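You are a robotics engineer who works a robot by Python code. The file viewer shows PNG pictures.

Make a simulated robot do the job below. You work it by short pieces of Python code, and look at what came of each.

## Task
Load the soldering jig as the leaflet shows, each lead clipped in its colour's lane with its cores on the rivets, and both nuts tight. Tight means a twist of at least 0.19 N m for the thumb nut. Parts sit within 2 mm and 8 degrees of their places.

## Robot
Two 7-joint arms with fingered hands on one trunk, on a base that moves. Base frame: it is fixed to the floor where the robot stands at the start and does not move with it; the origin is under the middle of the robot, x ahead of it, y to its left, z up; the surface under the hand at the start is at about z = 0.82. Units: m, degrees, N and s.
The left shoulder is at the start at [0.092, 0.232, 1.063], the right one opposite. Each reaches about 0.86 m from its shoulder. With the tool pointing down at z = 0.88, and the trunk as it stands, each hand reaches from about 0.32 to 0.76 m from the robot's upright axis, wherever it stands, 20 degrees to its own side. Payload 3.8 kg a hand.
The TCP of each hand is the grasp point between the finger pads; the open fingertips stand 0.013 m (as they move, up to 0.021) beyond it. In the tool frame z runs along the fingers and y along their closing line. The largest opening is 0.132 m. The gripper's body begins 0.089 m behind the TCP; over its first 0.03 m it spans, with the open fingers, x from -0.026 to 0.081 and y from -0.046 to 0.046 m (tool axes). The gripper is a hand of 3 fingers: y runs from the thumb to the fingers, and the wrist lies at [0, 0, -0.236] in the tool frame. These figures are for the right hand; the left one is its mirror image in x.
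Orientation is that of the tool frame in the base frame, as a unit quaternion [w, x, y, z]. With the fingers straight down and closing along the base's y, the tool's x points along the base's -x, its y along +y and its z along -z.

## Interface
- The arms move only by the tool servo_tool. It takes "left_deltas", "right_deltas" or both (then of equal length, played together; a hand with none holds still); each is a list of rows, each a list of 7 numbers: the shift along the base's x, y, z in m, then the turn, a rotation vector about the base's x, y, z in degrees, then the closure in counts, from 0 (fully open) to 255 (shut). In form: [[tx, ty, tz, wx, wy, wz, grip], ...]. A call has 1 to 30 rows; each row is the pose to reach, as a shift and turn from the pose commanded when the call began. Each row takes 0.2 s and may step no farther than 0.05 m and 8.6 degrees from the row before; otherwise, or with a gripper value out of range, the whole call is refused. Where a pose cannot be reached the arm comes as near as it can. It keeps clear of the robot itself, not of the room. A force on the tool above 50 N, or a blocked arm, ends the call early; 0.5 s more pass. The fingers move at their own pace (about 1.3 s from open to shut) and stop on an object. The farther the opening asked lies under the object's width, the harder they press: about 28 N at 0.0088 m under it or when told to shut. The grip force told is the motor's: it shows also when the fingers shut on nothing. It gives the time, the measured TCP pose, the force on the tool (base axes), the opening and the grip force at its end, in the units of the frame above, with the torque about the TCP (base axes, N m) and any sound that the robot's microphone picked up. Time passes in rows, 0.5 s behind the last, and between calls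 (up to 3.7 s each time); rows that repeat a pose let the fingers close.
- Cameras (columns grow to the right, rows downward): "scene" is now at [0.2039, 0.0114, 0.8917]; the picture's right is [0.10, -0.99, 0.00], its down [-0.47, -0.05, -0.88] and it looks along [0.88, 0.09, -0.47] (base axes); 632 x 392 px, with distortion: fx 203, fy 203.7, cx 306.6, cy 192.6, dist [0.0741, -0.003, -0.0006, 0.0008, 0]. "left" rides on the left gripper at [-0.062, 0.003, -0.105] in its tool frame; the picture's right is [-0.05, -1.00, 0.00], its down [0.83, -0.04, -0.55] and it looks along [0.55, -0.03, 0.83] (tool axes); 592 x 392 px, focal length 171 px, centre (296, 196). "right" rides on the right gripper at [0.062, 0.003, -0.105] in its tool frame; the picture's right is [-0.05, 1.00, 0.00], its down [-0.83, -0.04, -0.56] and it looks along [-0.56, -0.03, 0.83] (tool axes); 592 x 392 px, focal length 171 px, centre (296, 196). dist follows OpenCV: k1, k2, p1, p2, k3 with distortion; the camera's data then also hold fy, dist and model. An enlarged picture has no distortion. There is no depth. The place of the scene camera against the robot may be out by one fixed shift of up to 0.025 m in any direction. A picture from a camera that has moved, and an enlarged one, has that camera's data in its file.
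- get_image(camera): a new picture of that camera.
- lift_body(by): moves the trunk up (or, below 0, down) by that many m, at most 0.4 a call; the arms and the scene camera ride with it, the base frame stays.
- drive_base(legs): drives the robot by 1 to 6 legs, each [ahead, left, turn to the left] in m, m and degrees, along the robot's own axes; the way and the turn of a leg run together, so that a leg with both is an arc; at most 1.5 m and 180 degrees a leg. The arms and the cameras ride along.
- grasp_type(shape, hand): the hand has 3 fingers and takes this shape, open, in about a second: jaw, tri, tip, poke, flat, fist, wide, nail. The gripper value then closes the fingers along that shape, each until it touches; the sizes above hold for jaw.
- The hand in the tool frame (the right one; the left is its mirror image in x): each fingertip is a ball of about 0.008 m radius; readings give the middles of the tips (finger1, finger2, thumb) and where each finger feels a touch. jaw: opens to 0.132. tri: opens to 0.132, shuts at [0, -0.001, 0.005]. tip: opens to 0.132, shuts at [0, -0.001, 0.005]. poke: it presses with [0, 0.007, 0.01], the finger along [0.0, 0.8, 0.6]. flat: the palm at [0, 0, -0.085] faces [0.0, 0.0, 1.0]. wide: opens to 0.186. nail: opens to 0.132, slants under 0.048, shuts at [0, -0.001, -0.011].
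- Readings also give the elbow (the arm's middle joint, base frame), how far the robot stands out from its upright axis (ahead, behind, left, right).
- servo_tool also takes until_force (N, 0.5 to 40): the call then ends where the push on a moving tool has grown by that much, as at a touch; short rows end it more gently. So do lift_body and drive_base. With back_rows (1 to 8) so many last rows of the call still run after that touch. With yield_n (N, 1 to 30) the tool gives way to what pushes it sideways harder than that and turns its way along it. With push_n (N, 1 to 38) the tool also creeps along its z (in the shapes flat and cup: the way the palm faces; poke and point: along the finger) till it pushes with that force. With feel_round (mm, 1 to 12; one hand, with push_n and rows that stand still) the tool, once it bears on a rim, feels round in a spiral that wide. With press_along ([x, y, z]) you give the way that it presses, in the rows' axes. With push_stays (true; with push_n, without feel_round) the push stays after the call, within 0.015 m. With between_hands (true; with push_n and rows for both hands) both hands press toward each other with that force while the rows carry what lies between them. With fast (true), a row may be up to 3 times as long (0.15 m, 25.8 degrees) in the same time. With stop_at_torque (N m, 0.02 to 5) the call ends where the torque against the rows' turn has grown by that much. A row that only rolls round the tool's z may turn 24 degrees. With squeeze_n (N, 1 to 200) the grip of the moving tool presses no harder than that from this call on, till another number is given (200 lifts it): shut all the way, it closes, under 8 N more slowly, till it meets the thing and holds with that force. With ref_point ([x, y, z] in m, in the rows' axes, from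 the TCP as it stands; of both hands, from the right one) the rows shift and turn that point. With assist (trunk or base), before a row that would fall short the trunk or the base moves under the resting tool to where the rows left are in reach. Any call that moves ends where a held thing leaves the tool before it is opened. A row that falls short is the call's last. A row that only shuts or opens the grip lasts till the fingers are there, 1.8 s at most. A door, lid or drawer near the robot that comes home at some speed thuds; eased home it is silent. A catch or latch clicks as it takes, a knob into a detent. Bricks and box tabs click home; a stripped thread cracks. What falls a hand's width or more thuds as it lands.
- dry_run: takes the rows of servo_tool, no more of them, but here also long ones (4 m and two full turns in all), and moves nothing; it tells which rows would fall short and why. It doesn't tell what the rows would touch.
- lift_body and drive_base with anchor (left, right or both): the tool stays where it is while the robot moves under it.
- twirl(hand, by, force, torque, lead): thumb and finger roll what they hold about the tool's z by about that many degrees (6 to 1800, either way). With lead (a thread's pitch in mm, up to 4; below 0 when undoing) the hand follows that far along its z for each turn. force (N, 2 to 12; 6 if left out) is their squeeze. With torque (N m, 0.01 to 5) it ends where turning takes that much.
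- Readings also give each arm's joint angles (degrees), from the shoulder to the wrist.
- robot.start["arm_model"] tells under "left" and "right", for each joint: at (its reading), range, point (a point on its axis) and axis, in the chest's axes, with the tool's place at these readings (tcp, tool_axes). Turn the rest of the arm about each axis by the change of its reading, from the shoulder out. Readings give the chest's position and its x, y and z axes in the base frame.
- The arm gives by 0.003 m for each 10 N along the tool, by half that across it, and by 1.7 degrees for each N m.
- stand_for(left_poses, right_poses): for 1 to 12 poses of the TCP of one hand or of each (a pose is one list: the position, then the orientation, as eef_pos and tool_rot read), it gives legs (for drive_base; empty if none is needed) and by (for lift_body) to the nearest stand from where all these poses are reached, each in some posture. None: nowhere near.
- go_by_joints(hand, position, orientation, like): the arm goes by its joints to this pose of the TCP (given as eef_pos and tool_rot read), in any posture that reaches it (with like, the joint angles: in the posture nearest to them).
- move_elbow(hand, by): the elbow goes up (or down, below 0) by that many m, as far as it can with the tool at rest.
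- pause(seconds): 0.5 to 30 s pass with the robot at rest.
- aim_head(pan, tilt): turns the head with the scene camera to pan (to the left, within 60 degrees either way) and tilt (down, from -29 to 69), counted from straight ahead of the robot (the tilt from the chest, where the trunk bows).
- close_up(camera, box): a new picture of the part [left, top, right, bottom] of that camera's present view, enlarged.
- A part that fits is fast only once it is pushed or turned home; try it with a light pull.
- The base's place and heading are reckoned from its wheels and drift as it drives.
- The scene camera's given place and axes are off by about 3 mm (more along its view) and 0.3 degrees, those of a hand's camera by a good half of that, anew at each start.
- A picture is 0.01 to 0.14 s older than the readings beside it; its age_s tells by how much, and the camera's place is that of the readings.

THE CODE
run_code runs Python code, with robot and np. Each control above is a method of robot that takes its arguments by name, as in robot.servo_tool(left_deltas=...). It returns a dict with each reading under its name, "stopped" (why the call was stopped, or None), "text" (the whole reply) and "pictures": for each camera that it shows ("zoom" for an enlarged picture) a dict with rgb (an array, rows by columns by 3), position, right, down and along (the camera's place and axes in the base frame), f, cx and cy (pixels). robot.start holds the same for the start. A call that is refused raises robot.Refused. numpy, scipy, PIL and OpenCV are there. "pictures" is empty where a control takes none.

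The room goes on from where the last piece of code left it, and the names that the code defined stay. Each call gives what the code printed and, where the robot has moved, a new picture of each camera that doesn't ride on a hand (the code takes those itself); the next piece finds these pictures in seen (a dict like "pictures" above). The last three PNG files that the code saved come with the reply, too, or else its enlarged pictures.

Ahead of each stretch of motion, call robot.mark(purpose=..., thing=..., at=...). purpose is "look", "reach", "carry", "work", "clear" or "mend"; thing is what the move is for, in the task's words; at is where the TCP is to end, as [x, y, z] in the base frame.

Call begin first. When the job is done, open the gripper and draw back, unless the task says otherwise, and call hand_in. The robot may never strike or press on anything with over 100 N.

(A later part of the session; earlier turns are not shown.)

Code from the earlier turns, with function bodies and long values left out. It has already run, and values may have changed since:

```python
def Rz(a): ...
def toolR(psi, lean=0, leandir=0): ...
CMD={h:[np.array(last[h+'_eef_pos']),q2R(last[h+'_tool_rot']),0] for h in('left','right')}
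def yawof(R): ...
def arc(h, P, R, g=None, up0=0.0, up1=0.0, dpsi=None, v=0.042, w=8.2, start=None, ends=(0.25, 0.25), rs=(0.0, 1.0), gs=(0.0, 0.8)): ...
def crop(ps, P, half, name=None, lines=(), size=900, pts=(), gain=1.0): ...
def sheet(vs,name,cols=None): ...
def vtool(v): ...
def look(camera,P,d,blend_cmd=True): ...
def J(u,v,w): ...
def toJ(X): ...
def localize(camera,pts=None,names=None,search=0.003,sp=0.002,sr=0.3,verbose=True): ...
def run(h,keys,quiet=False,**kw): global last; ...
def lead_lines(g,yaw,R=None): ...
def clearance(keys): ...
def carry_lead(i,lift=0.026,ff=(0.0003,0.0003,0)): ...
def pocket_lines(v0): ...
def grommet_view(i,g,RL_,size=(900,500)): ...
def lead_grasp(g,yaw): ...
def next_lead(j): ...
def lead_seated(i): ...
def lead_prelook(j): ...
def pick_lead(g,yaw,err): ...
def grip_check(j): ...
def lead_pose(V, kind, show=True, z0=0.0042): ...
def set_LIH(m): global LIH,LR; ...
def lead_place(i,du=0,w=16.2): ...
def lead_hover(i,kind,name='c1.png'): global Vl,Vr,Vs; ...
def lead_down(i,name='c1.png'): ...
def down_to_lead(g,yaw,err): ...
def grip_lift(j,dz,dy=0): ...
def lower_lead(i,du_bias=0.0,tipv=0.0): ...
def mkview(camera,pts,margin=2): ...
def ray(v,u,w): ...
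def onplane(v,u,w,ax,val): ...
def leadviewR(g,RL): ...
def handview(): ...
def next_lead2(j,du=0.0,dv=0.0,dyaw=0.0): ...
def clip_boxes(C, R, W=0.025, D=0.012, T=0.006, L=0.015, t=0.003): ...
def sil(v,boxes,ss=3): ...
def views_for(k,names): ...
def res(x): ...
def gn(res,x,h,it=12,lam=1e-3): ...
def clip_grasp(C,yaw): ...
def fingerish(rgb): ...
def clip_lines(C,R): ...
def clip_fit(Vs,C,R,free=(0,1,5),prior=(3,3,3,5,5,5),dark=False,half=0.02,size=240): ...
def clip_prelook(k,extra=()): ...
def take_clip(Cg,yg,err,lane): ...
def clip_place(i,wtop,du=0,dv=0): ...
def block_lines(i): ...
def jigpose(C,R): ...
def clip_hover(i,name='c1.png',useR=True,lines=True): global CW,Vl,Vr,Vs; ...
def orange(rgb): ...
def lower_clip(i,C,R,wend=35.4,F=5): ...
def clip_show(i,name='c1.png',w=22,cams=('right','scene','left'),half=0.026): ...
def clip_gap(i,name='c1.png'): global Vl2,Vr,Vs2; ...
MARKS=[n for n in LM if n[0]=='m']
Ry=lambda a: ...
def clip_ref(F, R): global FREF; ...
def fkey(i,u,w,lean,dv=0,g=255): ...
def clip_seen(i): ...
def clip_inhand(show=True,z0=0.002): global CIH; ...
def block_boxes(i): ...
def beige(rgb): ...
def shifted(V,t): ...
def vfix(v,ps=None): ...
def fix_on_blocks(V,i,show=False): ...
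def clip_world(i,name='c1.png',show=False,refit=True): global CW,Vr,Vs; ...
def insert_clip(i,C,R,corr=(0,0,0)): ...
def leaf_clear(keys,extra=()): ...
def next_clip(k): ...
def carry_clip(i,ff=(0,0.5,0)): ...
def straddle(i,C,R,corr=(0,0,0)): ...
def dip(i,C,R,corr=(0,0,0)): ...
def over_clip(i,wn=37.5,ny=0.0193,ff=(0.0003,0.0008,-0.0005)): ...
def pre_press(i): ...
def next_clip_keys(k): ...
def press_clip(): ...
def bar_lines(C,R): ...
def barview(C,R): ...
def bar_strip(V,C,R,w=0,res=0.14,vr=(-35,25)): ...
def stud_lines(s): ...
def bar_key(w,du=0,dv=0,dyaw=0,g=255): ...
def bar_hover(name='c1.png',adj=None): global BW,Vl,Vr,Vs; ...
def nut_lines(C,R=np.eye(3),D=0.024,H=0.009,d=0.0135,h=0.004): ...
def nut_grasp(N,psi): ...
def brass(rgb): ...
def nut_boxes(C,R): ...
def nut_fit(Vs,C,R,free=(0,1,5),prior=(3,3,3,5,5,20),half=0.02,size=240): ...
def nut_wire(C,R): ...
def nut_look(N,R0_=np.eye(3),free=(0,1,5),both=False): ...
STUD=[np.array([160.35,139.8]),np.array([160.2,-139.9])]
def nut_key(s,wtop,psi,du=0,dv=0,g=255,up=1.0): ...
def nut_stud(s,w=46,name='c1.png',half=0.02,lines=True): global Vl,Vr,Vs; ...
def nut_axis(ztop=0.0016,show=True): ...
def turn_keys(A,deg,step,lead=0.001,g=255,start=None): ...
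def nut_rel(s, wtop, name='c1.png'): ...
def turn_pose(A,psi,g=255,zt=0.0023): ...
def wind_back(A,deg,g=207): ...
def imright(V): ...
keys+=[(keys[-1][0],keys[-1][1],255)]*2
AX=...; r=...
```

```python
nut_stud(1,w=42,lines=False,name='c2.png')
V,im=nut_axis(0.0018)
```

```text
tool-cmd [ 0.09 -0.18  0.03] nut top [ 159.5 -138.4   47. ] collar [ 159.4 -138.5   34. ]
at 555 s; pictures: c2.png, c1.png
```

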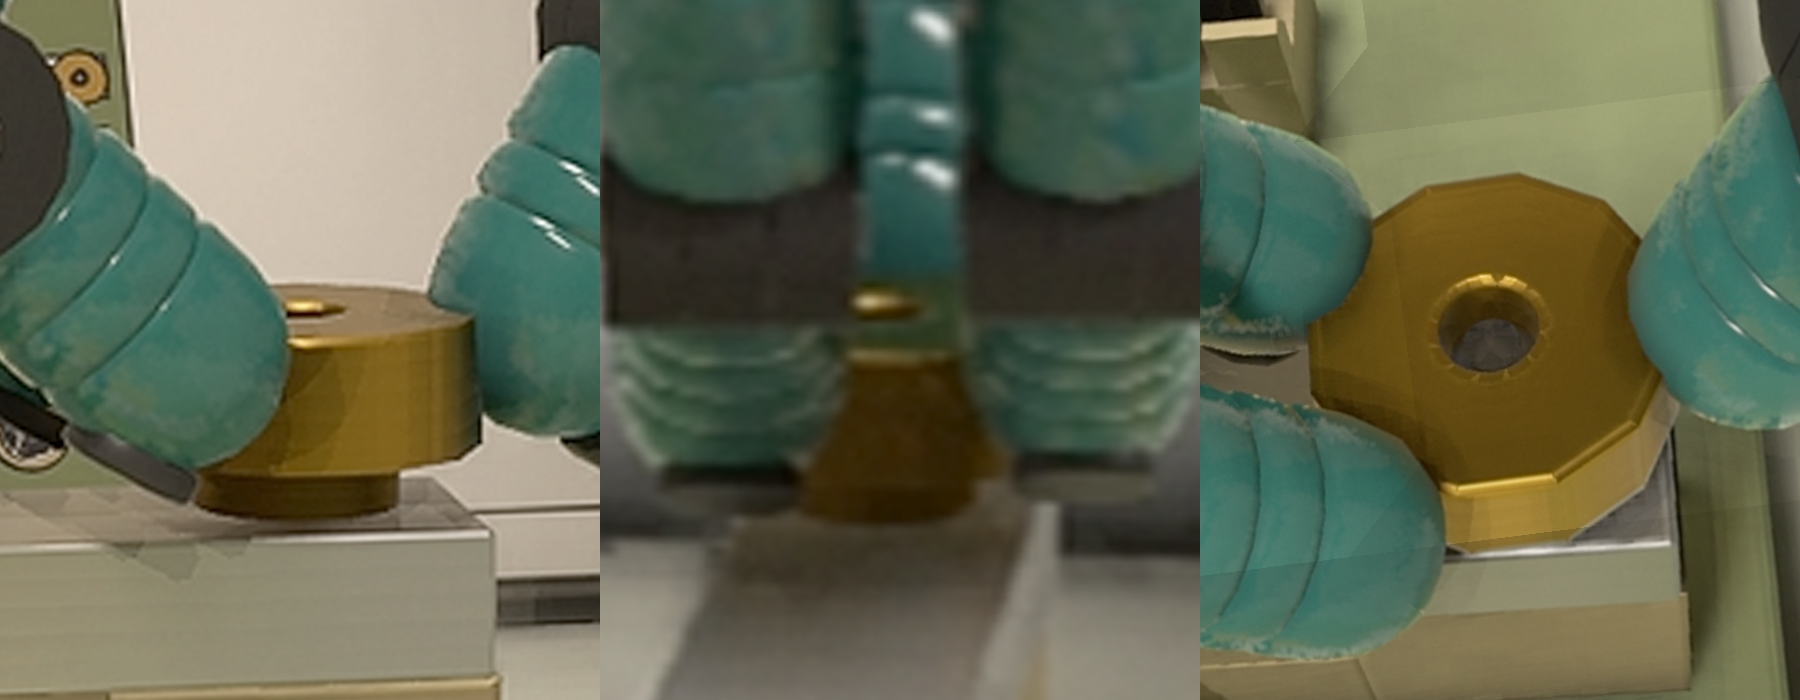

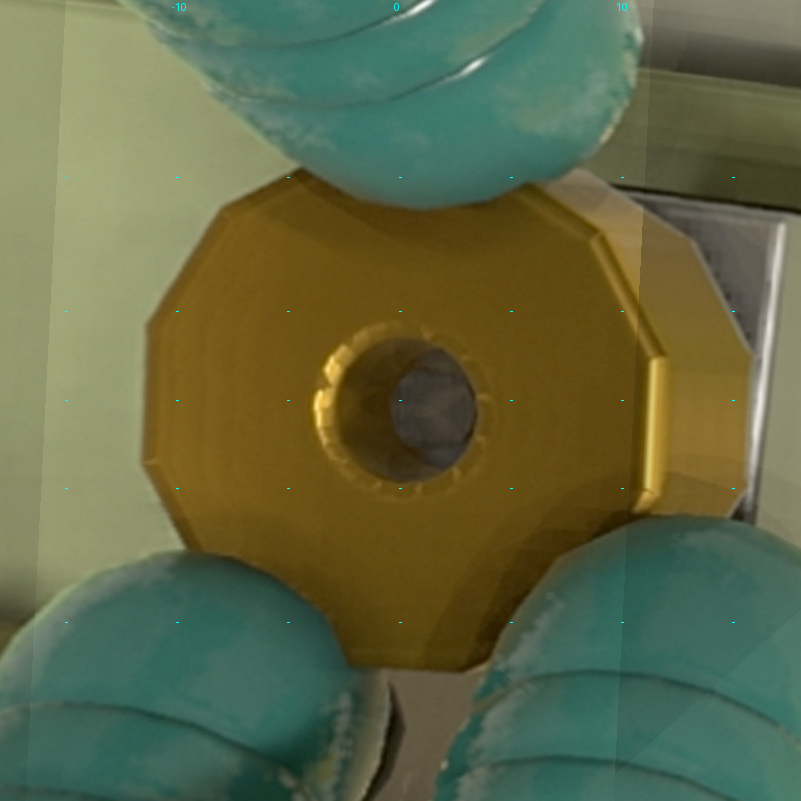

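```python
keys=wind_back(AX,150); keys+=[(keys[-1][0],keys[-1][1],255)]*2
r=run('right',keys,squeeze_n=200)
print(r['right_moment'])
if not r['stopped'] and r['right_grasp_force']>15:
    y0=yawof(CMD['right'][1])
    r=run('right',turn_keys(AX,135,4.5,lead=0.0005),stop_at_torque=0.25)
    print('turned',(y0-yawof(CMD['right'][1]))%360, r['right_moment'])
```

```text
t 559.2 stop: None | pos [ 0.4036 -0.0305  0.8796] err mm [ 0.4  1.9 -1.1] rot err [0.1 0.1 0. ] F [0.1, 2.8, -0.2] M [-0.01, -0.01, 0.0] w 0.0142 gf 27.9
   tips [[0.012, 0.015, 0.0046], [-0.0119, 0.0108, 0.0037], [0.0002, -0.016, 0.0047]] q [105.4, 72.3, -60.1, 110.8, -82.2, 99.3, 15.2]
   > left_mean force: [0.1, 0.0, 0.21]
   > right_mean force: [-0.32, 2.62, -0.04]
   > right_touch: [[0.01, 0.0103, 0.005], [-0.0074, 0.0087, 0.0037], [-0.0005, -0.0098, 0.0038]]
   > right joints allow a turn about the tool's z of: [160.0, -180.0]
[-0.01, -0.01, 0.0]
t 565.6 stop: None | pos [ 0.4059 -0.0339  0.8787] err mm [ 2.7 -0.  -1.8] rot err [-0.2 -0.4 -0. ] F [6.5, -0.4, 0.5] M [-0.01, -0.03, 0.01] w 0.0134 gf 28.2
   tips [[0.012, 0.015, 0.0046], [-0.011, 0.0108, 0.0054], [0.0002, -0.016, 0.0047]] q [108.3, 76.9, -63.7, 112.4, -80.0, 92.9, 148.1]
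   > right_touch: [[0.0092, 0.0108, 0.0044], [-0.0067, 0.0081, 0.0044], [0.0, -0.0107, 0.0035]]
   > right joints allow a turn about the tool's z of: [20.0, -320.0]
turned 135.0 [-0.01, -0.03, 0.01]
at 566 s; pictures: scene
```

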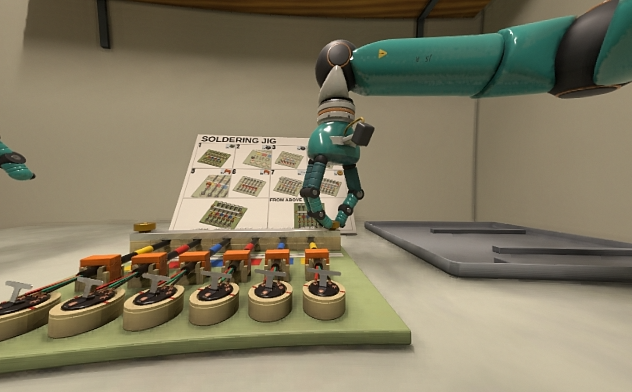

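```python
X=J(*STUD[1],34); Vs=look('scene',X,0.025)
sheet([crop(vfix(Vs),X,0.02,size=(1200,900),gain=1.4)],'c2.png')
V,im=nut_axis(0.0018)
P_,R_=vtool(V); print(np.round((P_-CMD['right'][0])*1e3,2), yawof(R_))
```

```text
[ 1.33 -0.39 -0.49] 23.94206734029099
at 566 s; pictures: c2.png, c1.png
```

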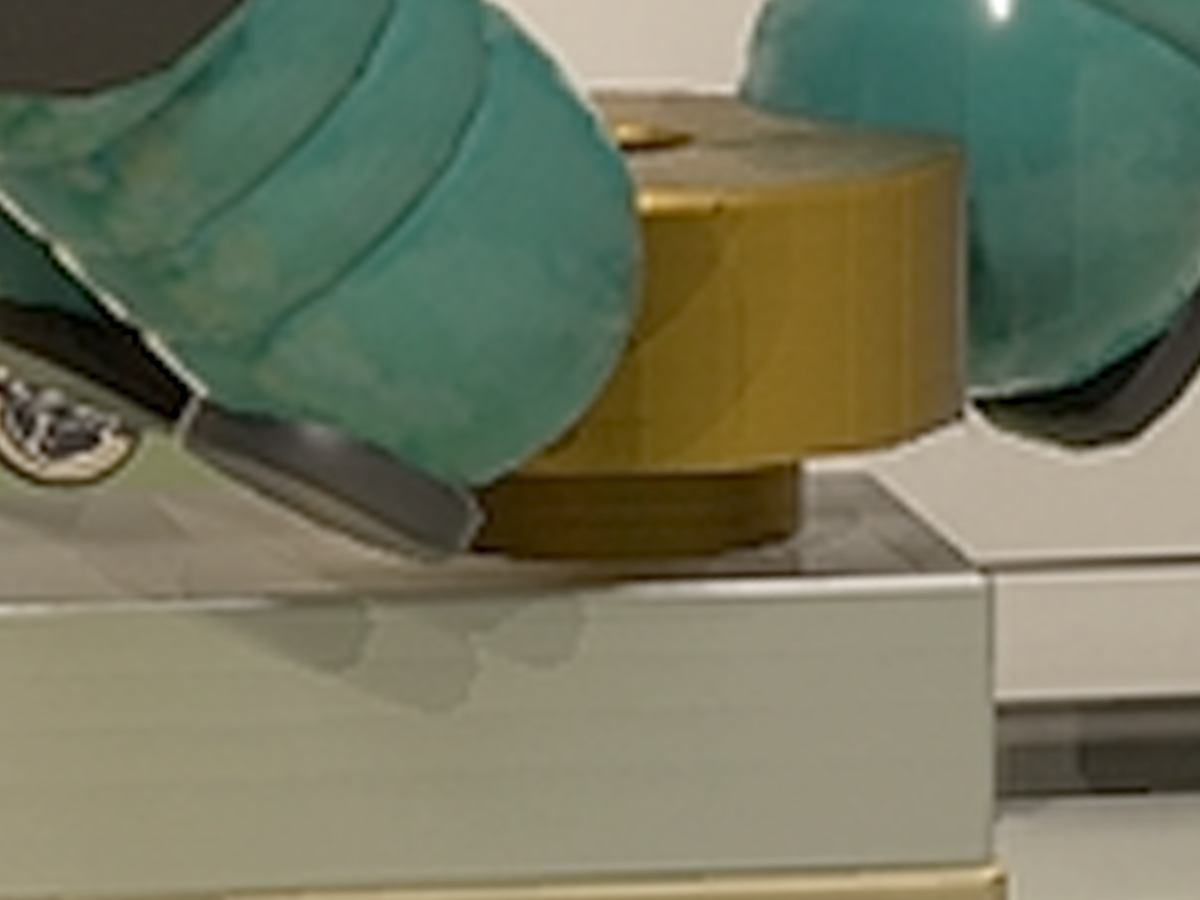

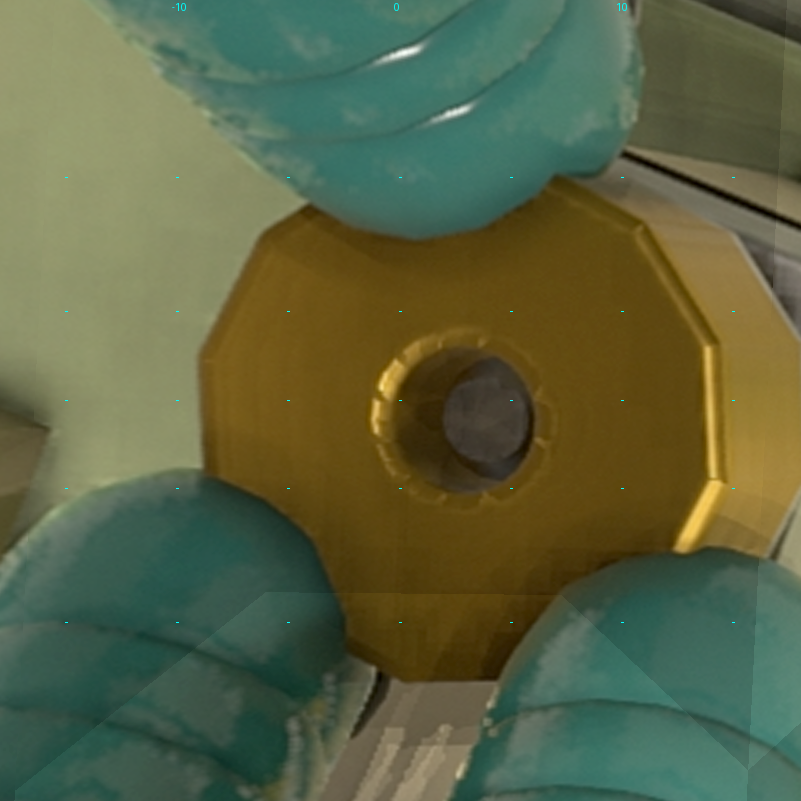

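```python
AX=AX+[0.0007,0,-0.0001]
keys=wind_back(AX,141,g=205)
r=run('right',keys)
```

```text
t 569.1 stop: None | pos [ 0.4039 -0.0328  0.8791] err mm [ 0.1 -0.4 -1.5] rot err [0.1 0.  0.4] F [-0.1, -0.3, 0.0] M [0.02, -0.01, 0.02] w 0.026 gf 0.0
   tips [[0.0117, 0.0219, 0.0051], [-0.0115, 0.0215, 0.0051], [-0.0001, -0.0221, 0.0039]] q [106.2, 72.6, -59.3, 110.9, -81.9, 100.3, 8.9]
   > right joints allow a turn about the tool's z of: [160.0, -180.0]
at 569 s; pictures: scene
```

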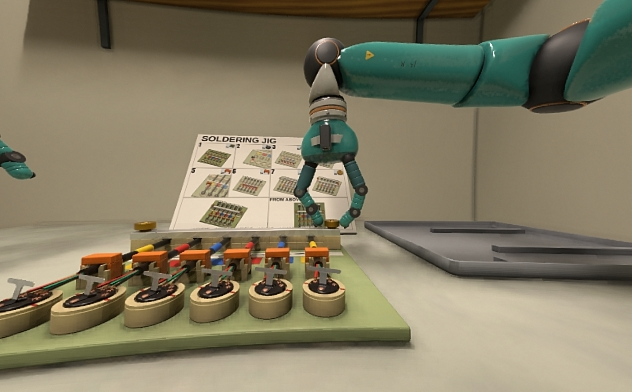

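```python
Pc,Rc,_=CMD['right']
V=look('right',J(*STUD[1],40),0.035); P_,R_=vtool(V)
C,R=nut_fit([V],P_+R_@[0,0.0007,0.0018],np.eye(3),free=(0,1,5)); print('in tool',np.round((C-P_)@R_*1e3,2),'phase',round(np.degrees(np.arctan2(R[1,0],R[0,0])),1))
Vs2=look('scene',J(*STUD[1],40),0.035)
sheet([crop(vfix(V),C-[0,0,0.003],0.03,lines=nut_wire(C,R),size=(700,650),gain=1.3),crop(vfix(Vs2),J(*STUD[1],40),0.035,size=(1100,650),gain=1.3)],'c1.png')
```

```text
fit {'x': 2.48, 'y': -0.09, 'rz': 11.18} rms 0.222
in tool [2.42 0.16 1.78] phase 11.2
at 569 s; pictures: c1.png
```

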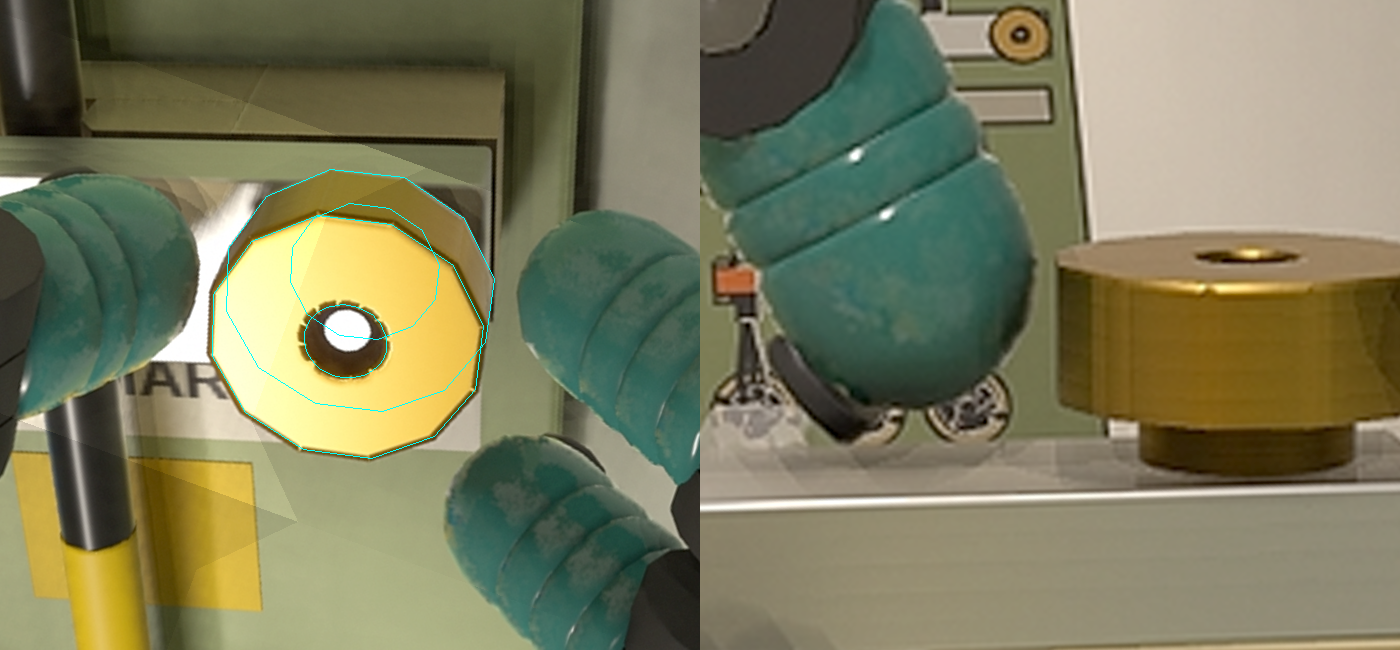

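```python
Pc,Rc,_=CMD['right']
P1=Pc+Rc@np.array([0.0015,-0.0004,0.0])
r=run('right',[(P1,Rc,205),(P1,Rc,255),(P1,Rc,255)],squeeze_n=200)
print(r['right_moment'])
if not r['stopped'] and r['right_grasp_force']>15:
    Pc,Rc,_=CMD['right']; A_=Pc+Rc@[0.0006,0.0006,0.0023]; y0=yawof(Rc)
    keys=turn_keys(A_,120,4,lead=0.0005); keys=[(k[0]+np.array([-0.001,0,0])*(i+1)/30,k[1],k[2]) for i,k in enumerate(keys)]
    r=run('right',keys,stop_at_torque=0.25)
    print('turned',(y0-yawof(CMD['right'][1]))%360, r['right_moment'])
```

```text
t 570.6 stop: None | pos [ 0.4068 -0.0331  0.8793] err mm [ 1.5 -0.7 -1.3] rot err [0.1 0.1 0. ] F [2.0, 0.9, -1.1] M [0.0, 0.0, -0.03] w 0.0158 gf 19.6
   tips [[0.012, 0.0118, 0.0052], [-0.0121, 0.0149, 0.0052], [0.0006, -0.0176, 0.0039]] q [106.2, 72.5, -59.4, 110.5, -82.1, 100.3, 8.8]
   > left_mean force: [-0.07, 0.05, -0.05]
   > right_mean force: [0.6, -0.06, -0.15]
   > right_touch: [[0.0075, 0.0079, 0.0055], [-0.0083, 0.0099, 0.0056], [-0.0008, -0.0113, 0.0038]]
   > right joints allow a turn about the tool's z of: [160.0, -180.0]
[0.0, 0.0, -0.03]
t 579.1 stop: stopped in row 29 (right hand): the torque grew by the amount asked; the commanded pose is now the measured one | pos [ 0.4045 -0.037   0.8808] err mm [0. 0. 0.] rot err [0. 0. 0.] F [-2.5, -1.6, 0.0] M [-0.08, -0.01, 0.17] w 0.0146 gf 28.1
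   tips [[0.0117, 0.0091, 0.0038], [-0.0114, 0.0162, 0.006], [-0.0002, -0.0149, 0.0035]] q [108.6, 76.1, -62.5, 111.2, -78.8, 96.1, 119.5]
   > right_touch: [[0.0071, 0.0072, 0.0054], [-0.0099, 0.0122, 0.0067], [-0.0005, -0.0101, 0.0046]]
   > right joints allow a turn about the tool's z of: [50.0, -290.0]
   > stopped in row 29 (right hand): the torque grew by the amount asked; the commanded pose is now the measured one
turned 112.56032989735905 [-0.08, -0.01, 0.17]
at 579 s; pictures: scene
```

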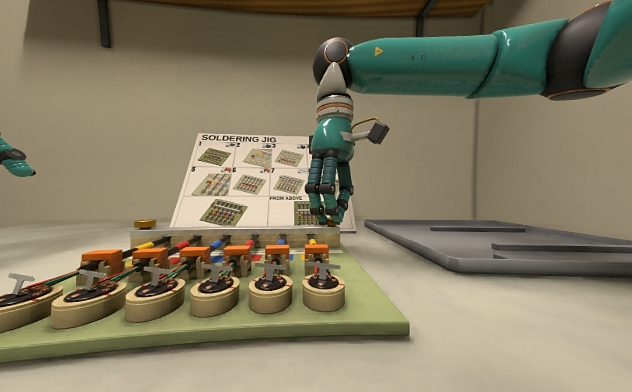

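```python
Pc,Rc,_=CMD['right']
A_=Pc+Rc@np.array([-0.0020,0.0007,0.0023]); A_[2]=min(A_[2],AX[2]+0.0002)
print(toJ(A_),toJ(AX))
k=turn_pose(A_,yawof(Rc)+10,g=205)
r=run('right',[(Pc,Rc,205),(0.5*(Pc+k[0]),Rz(5)@Rc,205),k])
```

```text
[ 161.4 -141.    46.3] [ 159.9 -139.1   46.1]
t 580.9 stop: None | pos [ 0.4055 -0.0341  0.8817] err mm [-0.3  1.2  0.9] rot err [ 0.4 -0.2 -0.5] F [-0.9, 0.0, 0.5] M [0.01, 0.0, -0.01] w 0.023 gf 0.0
   tips [[0.0124, 0.0156, 0.0039], [-0.0121, 0.0222, 0.0057], [0.0003, -0.0194, 0.0023]] q [107.8, 76.0, -61.4, 110.9, -78.9, 95.6, 109.6]
   > right_touch: [[0.0061, 0.0116, 0.0051], -, -]
   > right joints allow a turn about the tool's z of: [60.0, -280.0]
at 581 s; pictures: scene
```

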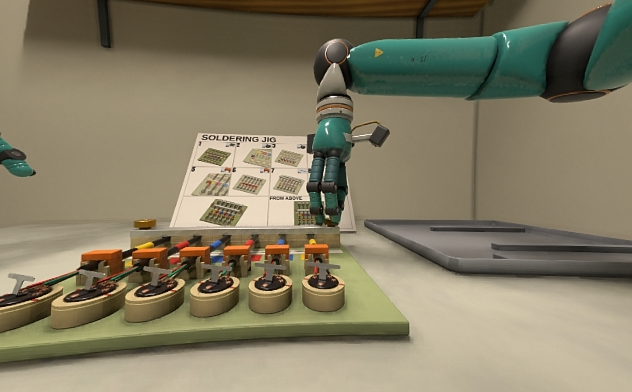

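```python
Pc,Rc,_=CMD['right']
V=look('right',J(*STUD[1],40),0.035); P_,R_=vtool(V)
C,R=nut_fit([V],P_+R_@[0,0.0007,0.0023],np.eye(3),free=(0,1,5)); print('in tool',np.round((C-P_)@R_*1e3,2),'phase',round(np.degrees(np.arctan2(R[1,0],R[0,0])),1))
Vs2=look('scene',J(*STUD[1],40),0.035); Vl_a=look('left',J(*STUD[1],40),0.035)
sheet([crop(vfix(V),C-[0,0,0.003],0.03,lines=nut_wire(C,R),size=(600,650),gain=1.3),crop(vfix(Vs2),J(*STUD[1],40),0.025,size=(750,650),gain=1.3),crop(vfix(Vl_a),J(*STUD[1],40),0.025,size=(500,650),gain=1.3)],'c1.png')
```

```text
fit {'x': -1.03, 'y': -1.12, 'rz': 2.67} rms 0.236
in tool [1.47 1.08 2.31] phase 2.7
at 581 s; pictures: c1.png
```

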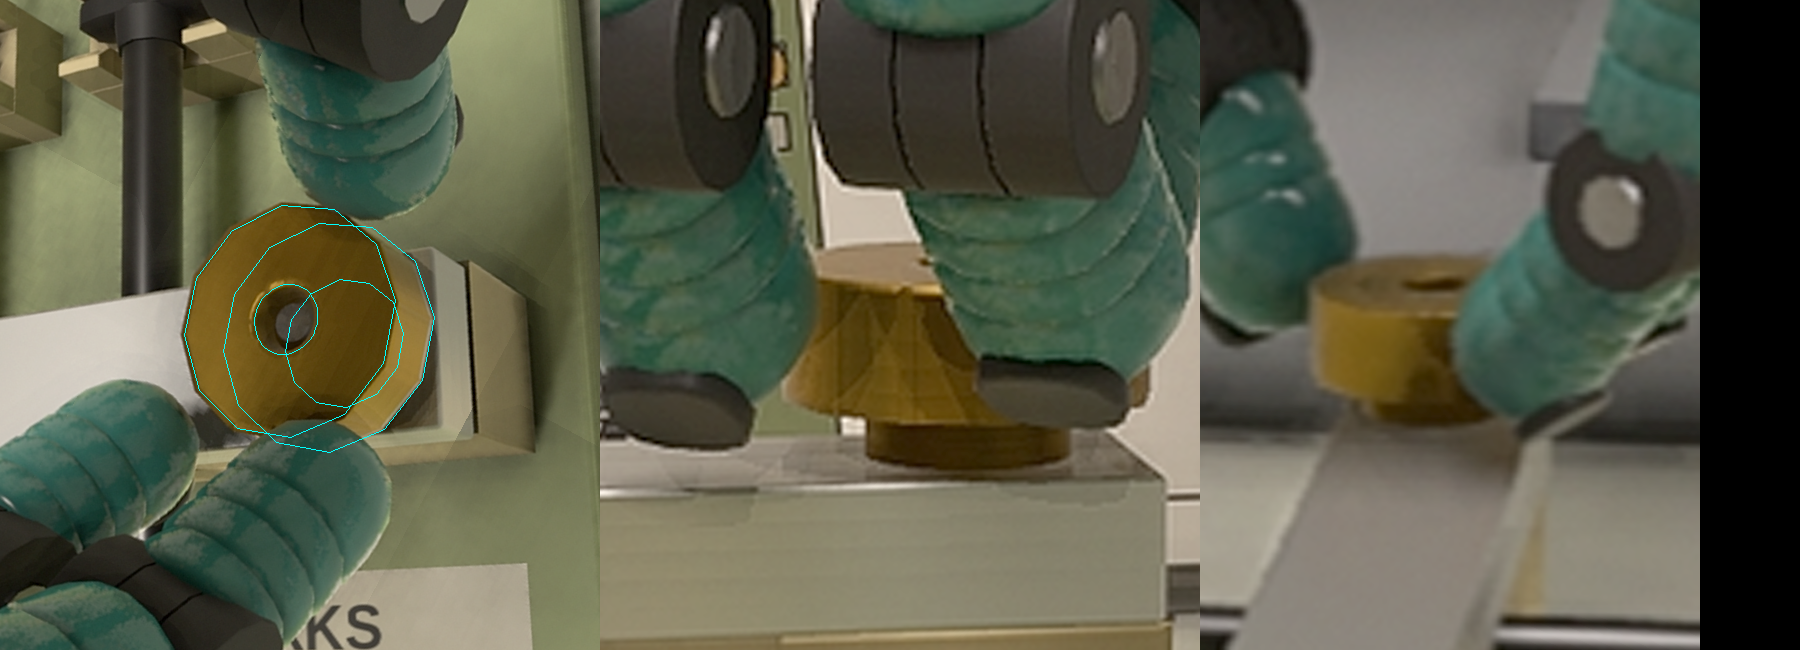

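```python
Pc,Rc,_=CMD['right']
P1=Pc+Rc@np.array([0.0002,0.0003,0.0])-[0,0,0.0012]
r=run('right',[(P1,Rc,205),(P1,Rc,255),(P1,Rc,255)],squeeze_n=200)
print(r['right_moment'])
if not r['stopped'] and r['right_grasp_force']>15:
    Pc,Rc,_=CMD['right']; A_=Pc+Rc@[0.0006,0.0006,0.0023]; y0=yawof(Rc)
    r=run('right',turn_keys(A_,36,2.4,lead=0),stop_at_torque=0.31)
    print('turned',(y0-yawof(CMD['right'][1]))%360, r['right_moment'])
```

```text
t 581.9 stop: None | pos [ 0.4056 -0.0337  0.8791] err mm [ 0.2  1.7 -0.5] rot err [ 0.2 -0.1 -0.5] F [-0.1, -0.6, 0.4] M [0.0, -0.01, 0.01] w 0.0159 gf 19.9
   tips [[0.0118, 0.0141, 0.0044], [-0.0123, 0.0149, 0.0053], [-0.0009, -0.0163, 0.0041]] q [107.7, 76.0, -61.5, 111.0, -79.0, 95.5, 109.7]
   > left_mean force: [0.22, 0.11, -0.03]
   > right_mean force: [0.17, -0.5, 0.31]
   > right_touch: [[0.0072, 0.0117, 0.0042], [-0.0091, 0.0111, 0.0054], [-0.0004, -0.0092, 0.0039]]
   > right joints allow a turn about the tool's z of: [60.0, -280.0]
[0.0, -0.01, 0.01]
t 586.2 stop: stopped in row 15 (right hand): the torque grew by the amount asked; the commanded pose is now the measured one | pos [ 0.4041 -0.0361  0.8793] err mm [0. 0. 0.] rot err [0. 0. 0.] F [-0.3, -0.5, 0.4] M [0.04, -0.01, 0.25] w 0.0168 gf 28.3
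   tips [[0.0123, 0.0134, 0.0046], [-0.0118, 0.0156, 0.005], [-0.0008, -0.0157, 0.0031]] q [107.6, 77.2, -61.8, 112.4, -79.1, 94.1, 142.0]
   > right_touch: [[0.0072, 0.0096, 0.0036], [-0.01, 0.0118, 0.0046], [-0.0003, -0.0101, 0.0033]]
   > right joints allow a turn about the tool's z of: [30.0, -310.0]
   > stopped in row 15 (right hand): the torque grew by the amount asked; the commanded pose is now the measured one
turned 32.543127807057715 [0.04, -0.01, 0.25]
at 586 s; pictures: scene
```

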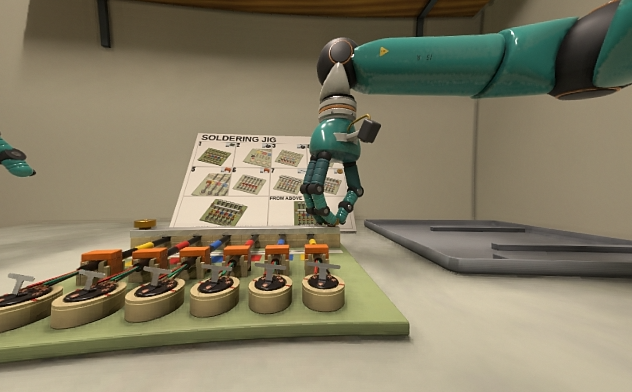

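```python
nut_stud(1,w=40,lines=False,name='c2.png')
Pc,Rc,_=CMD['right']; print(Pc,yawof(Rc))
```

```text
tool-cmd [0.56 0.34 0.59] nut top [ 160.4 -140.2   46.1] collar [ 160.3 -140.2   33.1]
[ 0.4041 -0.0361  0.8793] 29.908584785541624
at 586 s; pictures: c2.png
```

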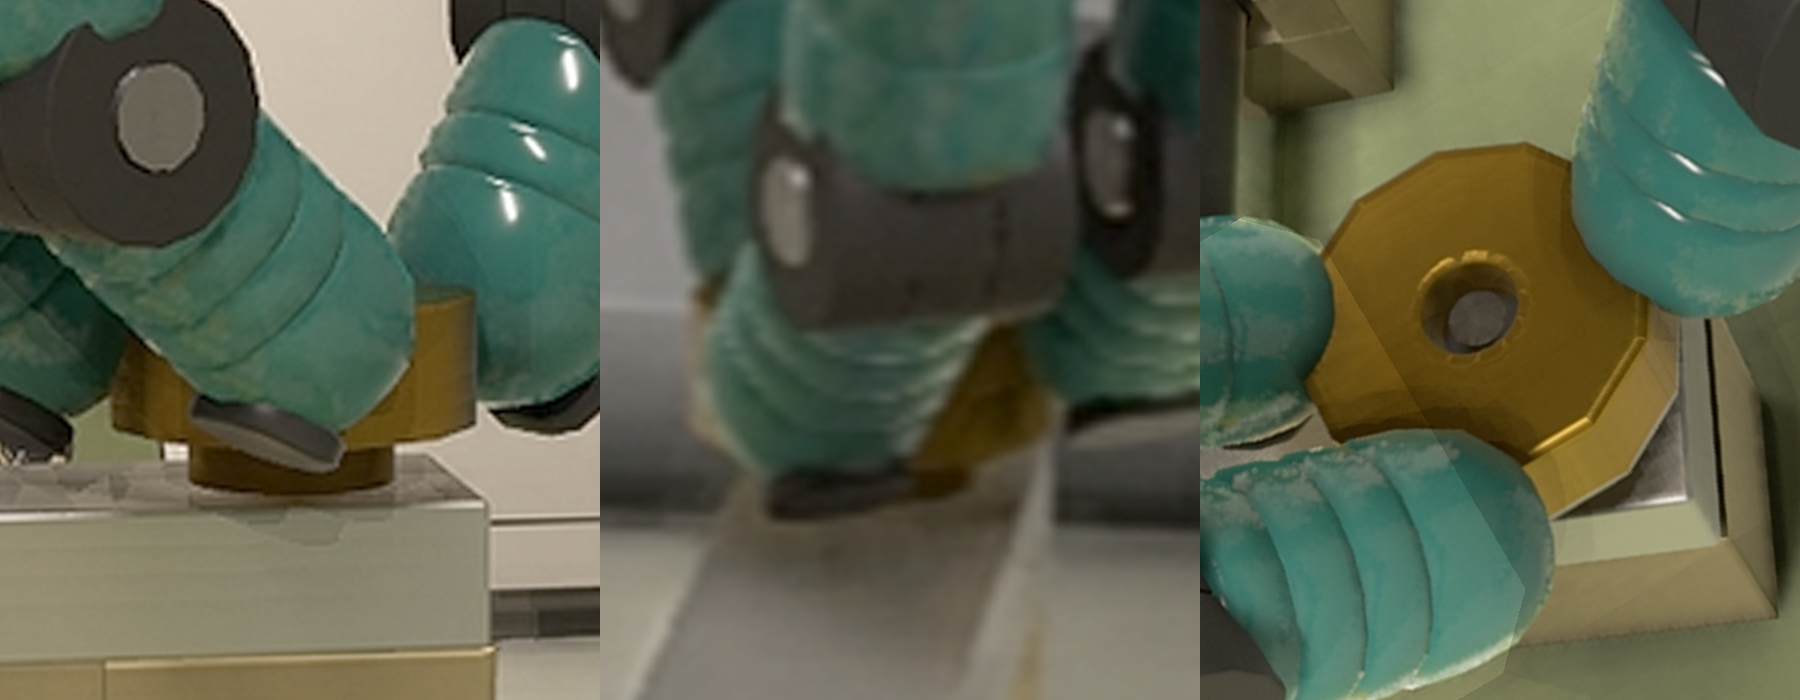

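```python
Pc,Rc,_=CMD['right']
Pe=np.array([0.36,-0.13,0.99])
robot.mark(purpose='clear',thing='right thumb nut',at=[float(x) for x in Pe])
k0=[(Pc,Rc,198),(Pc+[0,0,0.014],Rc,190)]
keys=k0+arc('right',Pe,toolR(45),g=0,up0=0.05,start=k0[-1])
for k in keys: print(np.round(k[0],3),round(yawof(k[1])),round(k[2]))
print(leaf_clear(keys))
r=run('right',keys)
```

```text
[ 0.404 -0.036  0.879] 30 198
[ 0.404 -0.036  0.893] 30 190
[ 0.404 -0.037  0.903] 31 174
[ 0.399 -0.047  0.924] 33 135
[ 0.387 -0.073  0.952] 37 71
[ 0.373 -0.103  0.974] 42 7
[ 0.364 -0.122  0.986] 44 0
[ 0.36 -0.13  0.99] 45 0
0.10094286775459761
t 588.9 stop: None | pos [ 0.3605 -0.1293  0.9902] err mm [0.5 0.7 0.2] rot err [ 0.   0.  -0.3] F [-0.6, 0.4, -0.6] M [0.01, 0.0, 0.02] w 0.1306 gf 0.0
   tips [[0.0115, 0.0738, 0.0041], [-0.0122, 0.0717, 0.0065], [0.0001, -0.0726, 0.0051]] q [114.1, 93.8, -51.3, 119.0, -64.1, 107.3, 124.4]
   > right joints allow a turn about the tool's z of: [50.0, -300.0]
at 589 s; pictures: scene
```

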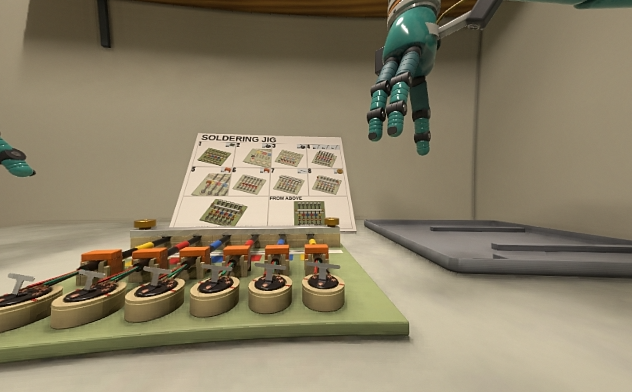

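```python
Vloc=localize('scene',names=MARKS,sp=0.002,sr=0.3)
from PIL import Image
r1=robot.close_up(camera='scene',box=[165,125,365,240]); Image.fromarray(r1['pictures']['zoom']['rgb']).resize((1500,int(1500*r1['pictures']['zoom']['rgb'].shape[0]/r1['pictures']['zoom']['rgb'].shape[1])),Image.LANCZOS).save('c1.png')
a=robot.get_image(camera='right')['pictures']['right']['rgb']; b_=robot.get_image(camera='left')['pictures']['left']['rgb']
Image.fromarray(np.hstack([a,b_])).resize((1776,588),Image.LANCZOS).save('c2.png')
Xa=J(*STUD[0],34); Xb=J(*STUD[1],34)
sheet([crop(vfix(look('scene',X,0.03)),X,0.025,size=(850,700),gain=1.4) for X in (Xa,Xb)],'c3.png')
```

```text
scene 7 of 7 med 0.04 [-0.46 -0.02 -0.27] [ 0.03  0.17 -0.06]
at 589 s; pictures: c1.png, c2.png, c3.png
```

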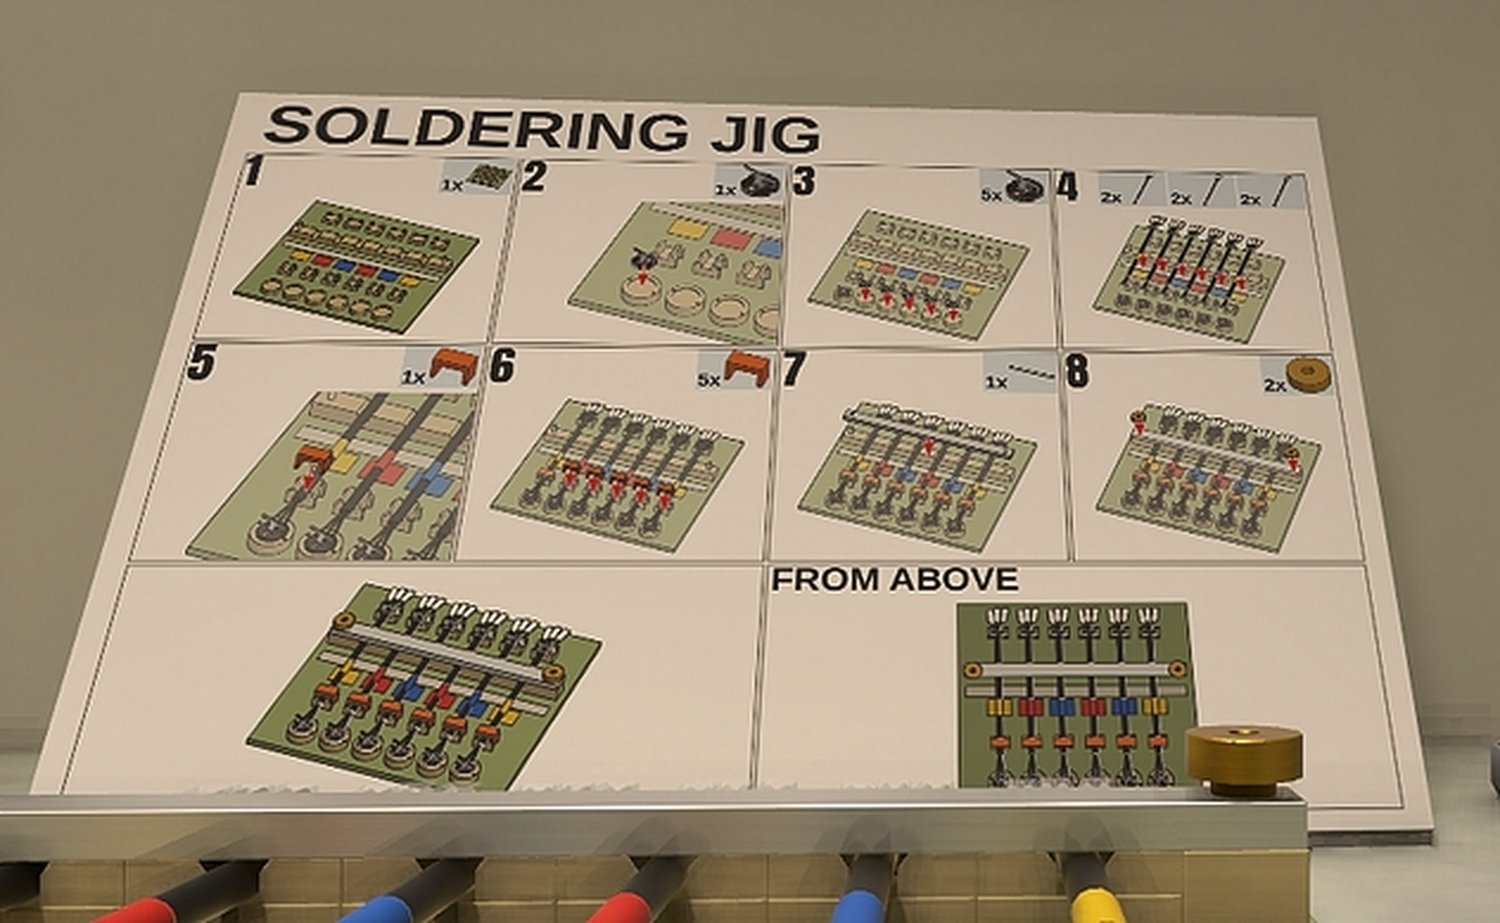

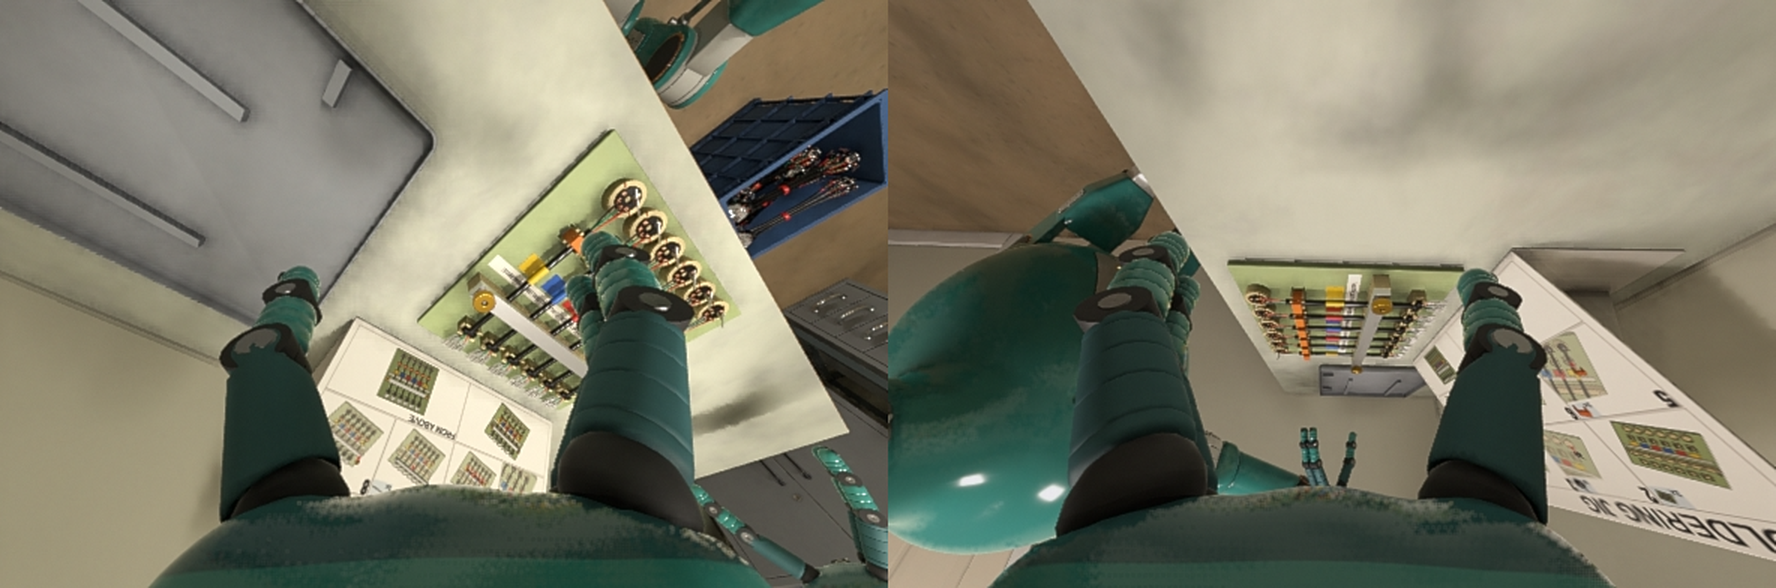

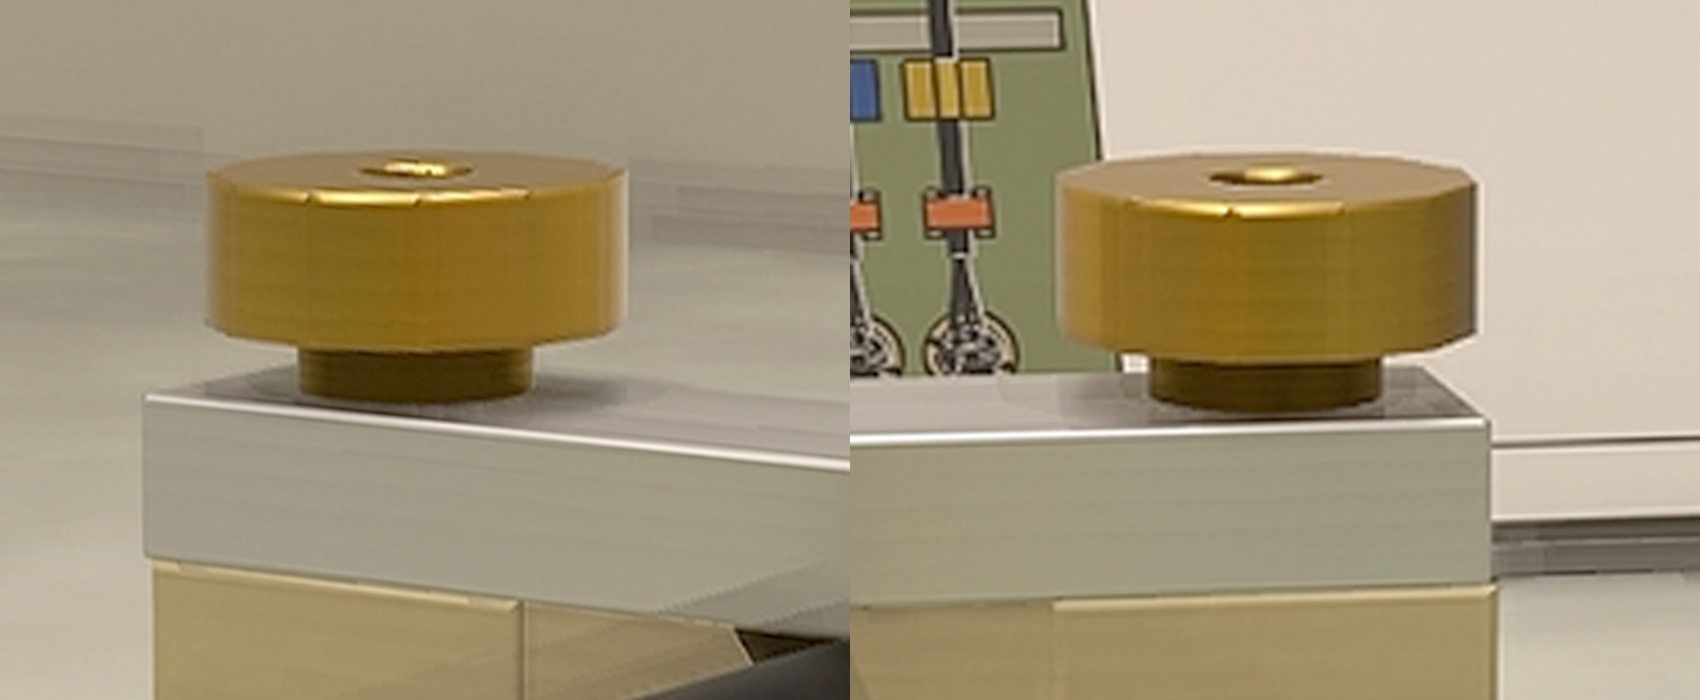

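```python
def zoom(cam,box):
    return robot.close_up(camera=cam,box=box)['pictures']['zoom']['rgb']
def tile(ims,name,cols,scale=1.0):
    h=max(i.shape[0] for i in ims); w=max(i.shape[1] for i in ims); rows=(len(ims)+cols-1)//cols
    S=np.zeros((rows*h,cols*w,3),np.uint8)
    for k,i in enumerate(ims): S[(k//cols)*h:(k//cols)*h+i.shape[0],(k%cols)*w:(k%cols)*w+i.shape[1]]=i
    Image.fromarray(S).resize((int(S.shape[1]*scale),int(S.shape[0]*scale)),Image.LANCZOS).save(name)
tile([zoom('scene',b) for b in ([0,240,125,330],[105,235,225,325],[185,235,300,320],[255,230,365,318])],'c1.png',2,1.4)
tile([zoom('right',b) for b in ([375,110,465,170],[410,145,500,220],[280,165,400,275])],'c2.png',2,1.4)
tile([zoom('left',b) for b in ([220,170,310,245],[290,170,390,250])],'c3.png',2,1.5)
```

```text
at 589 s; pictures: c1.png, c2.png, c3.png
```

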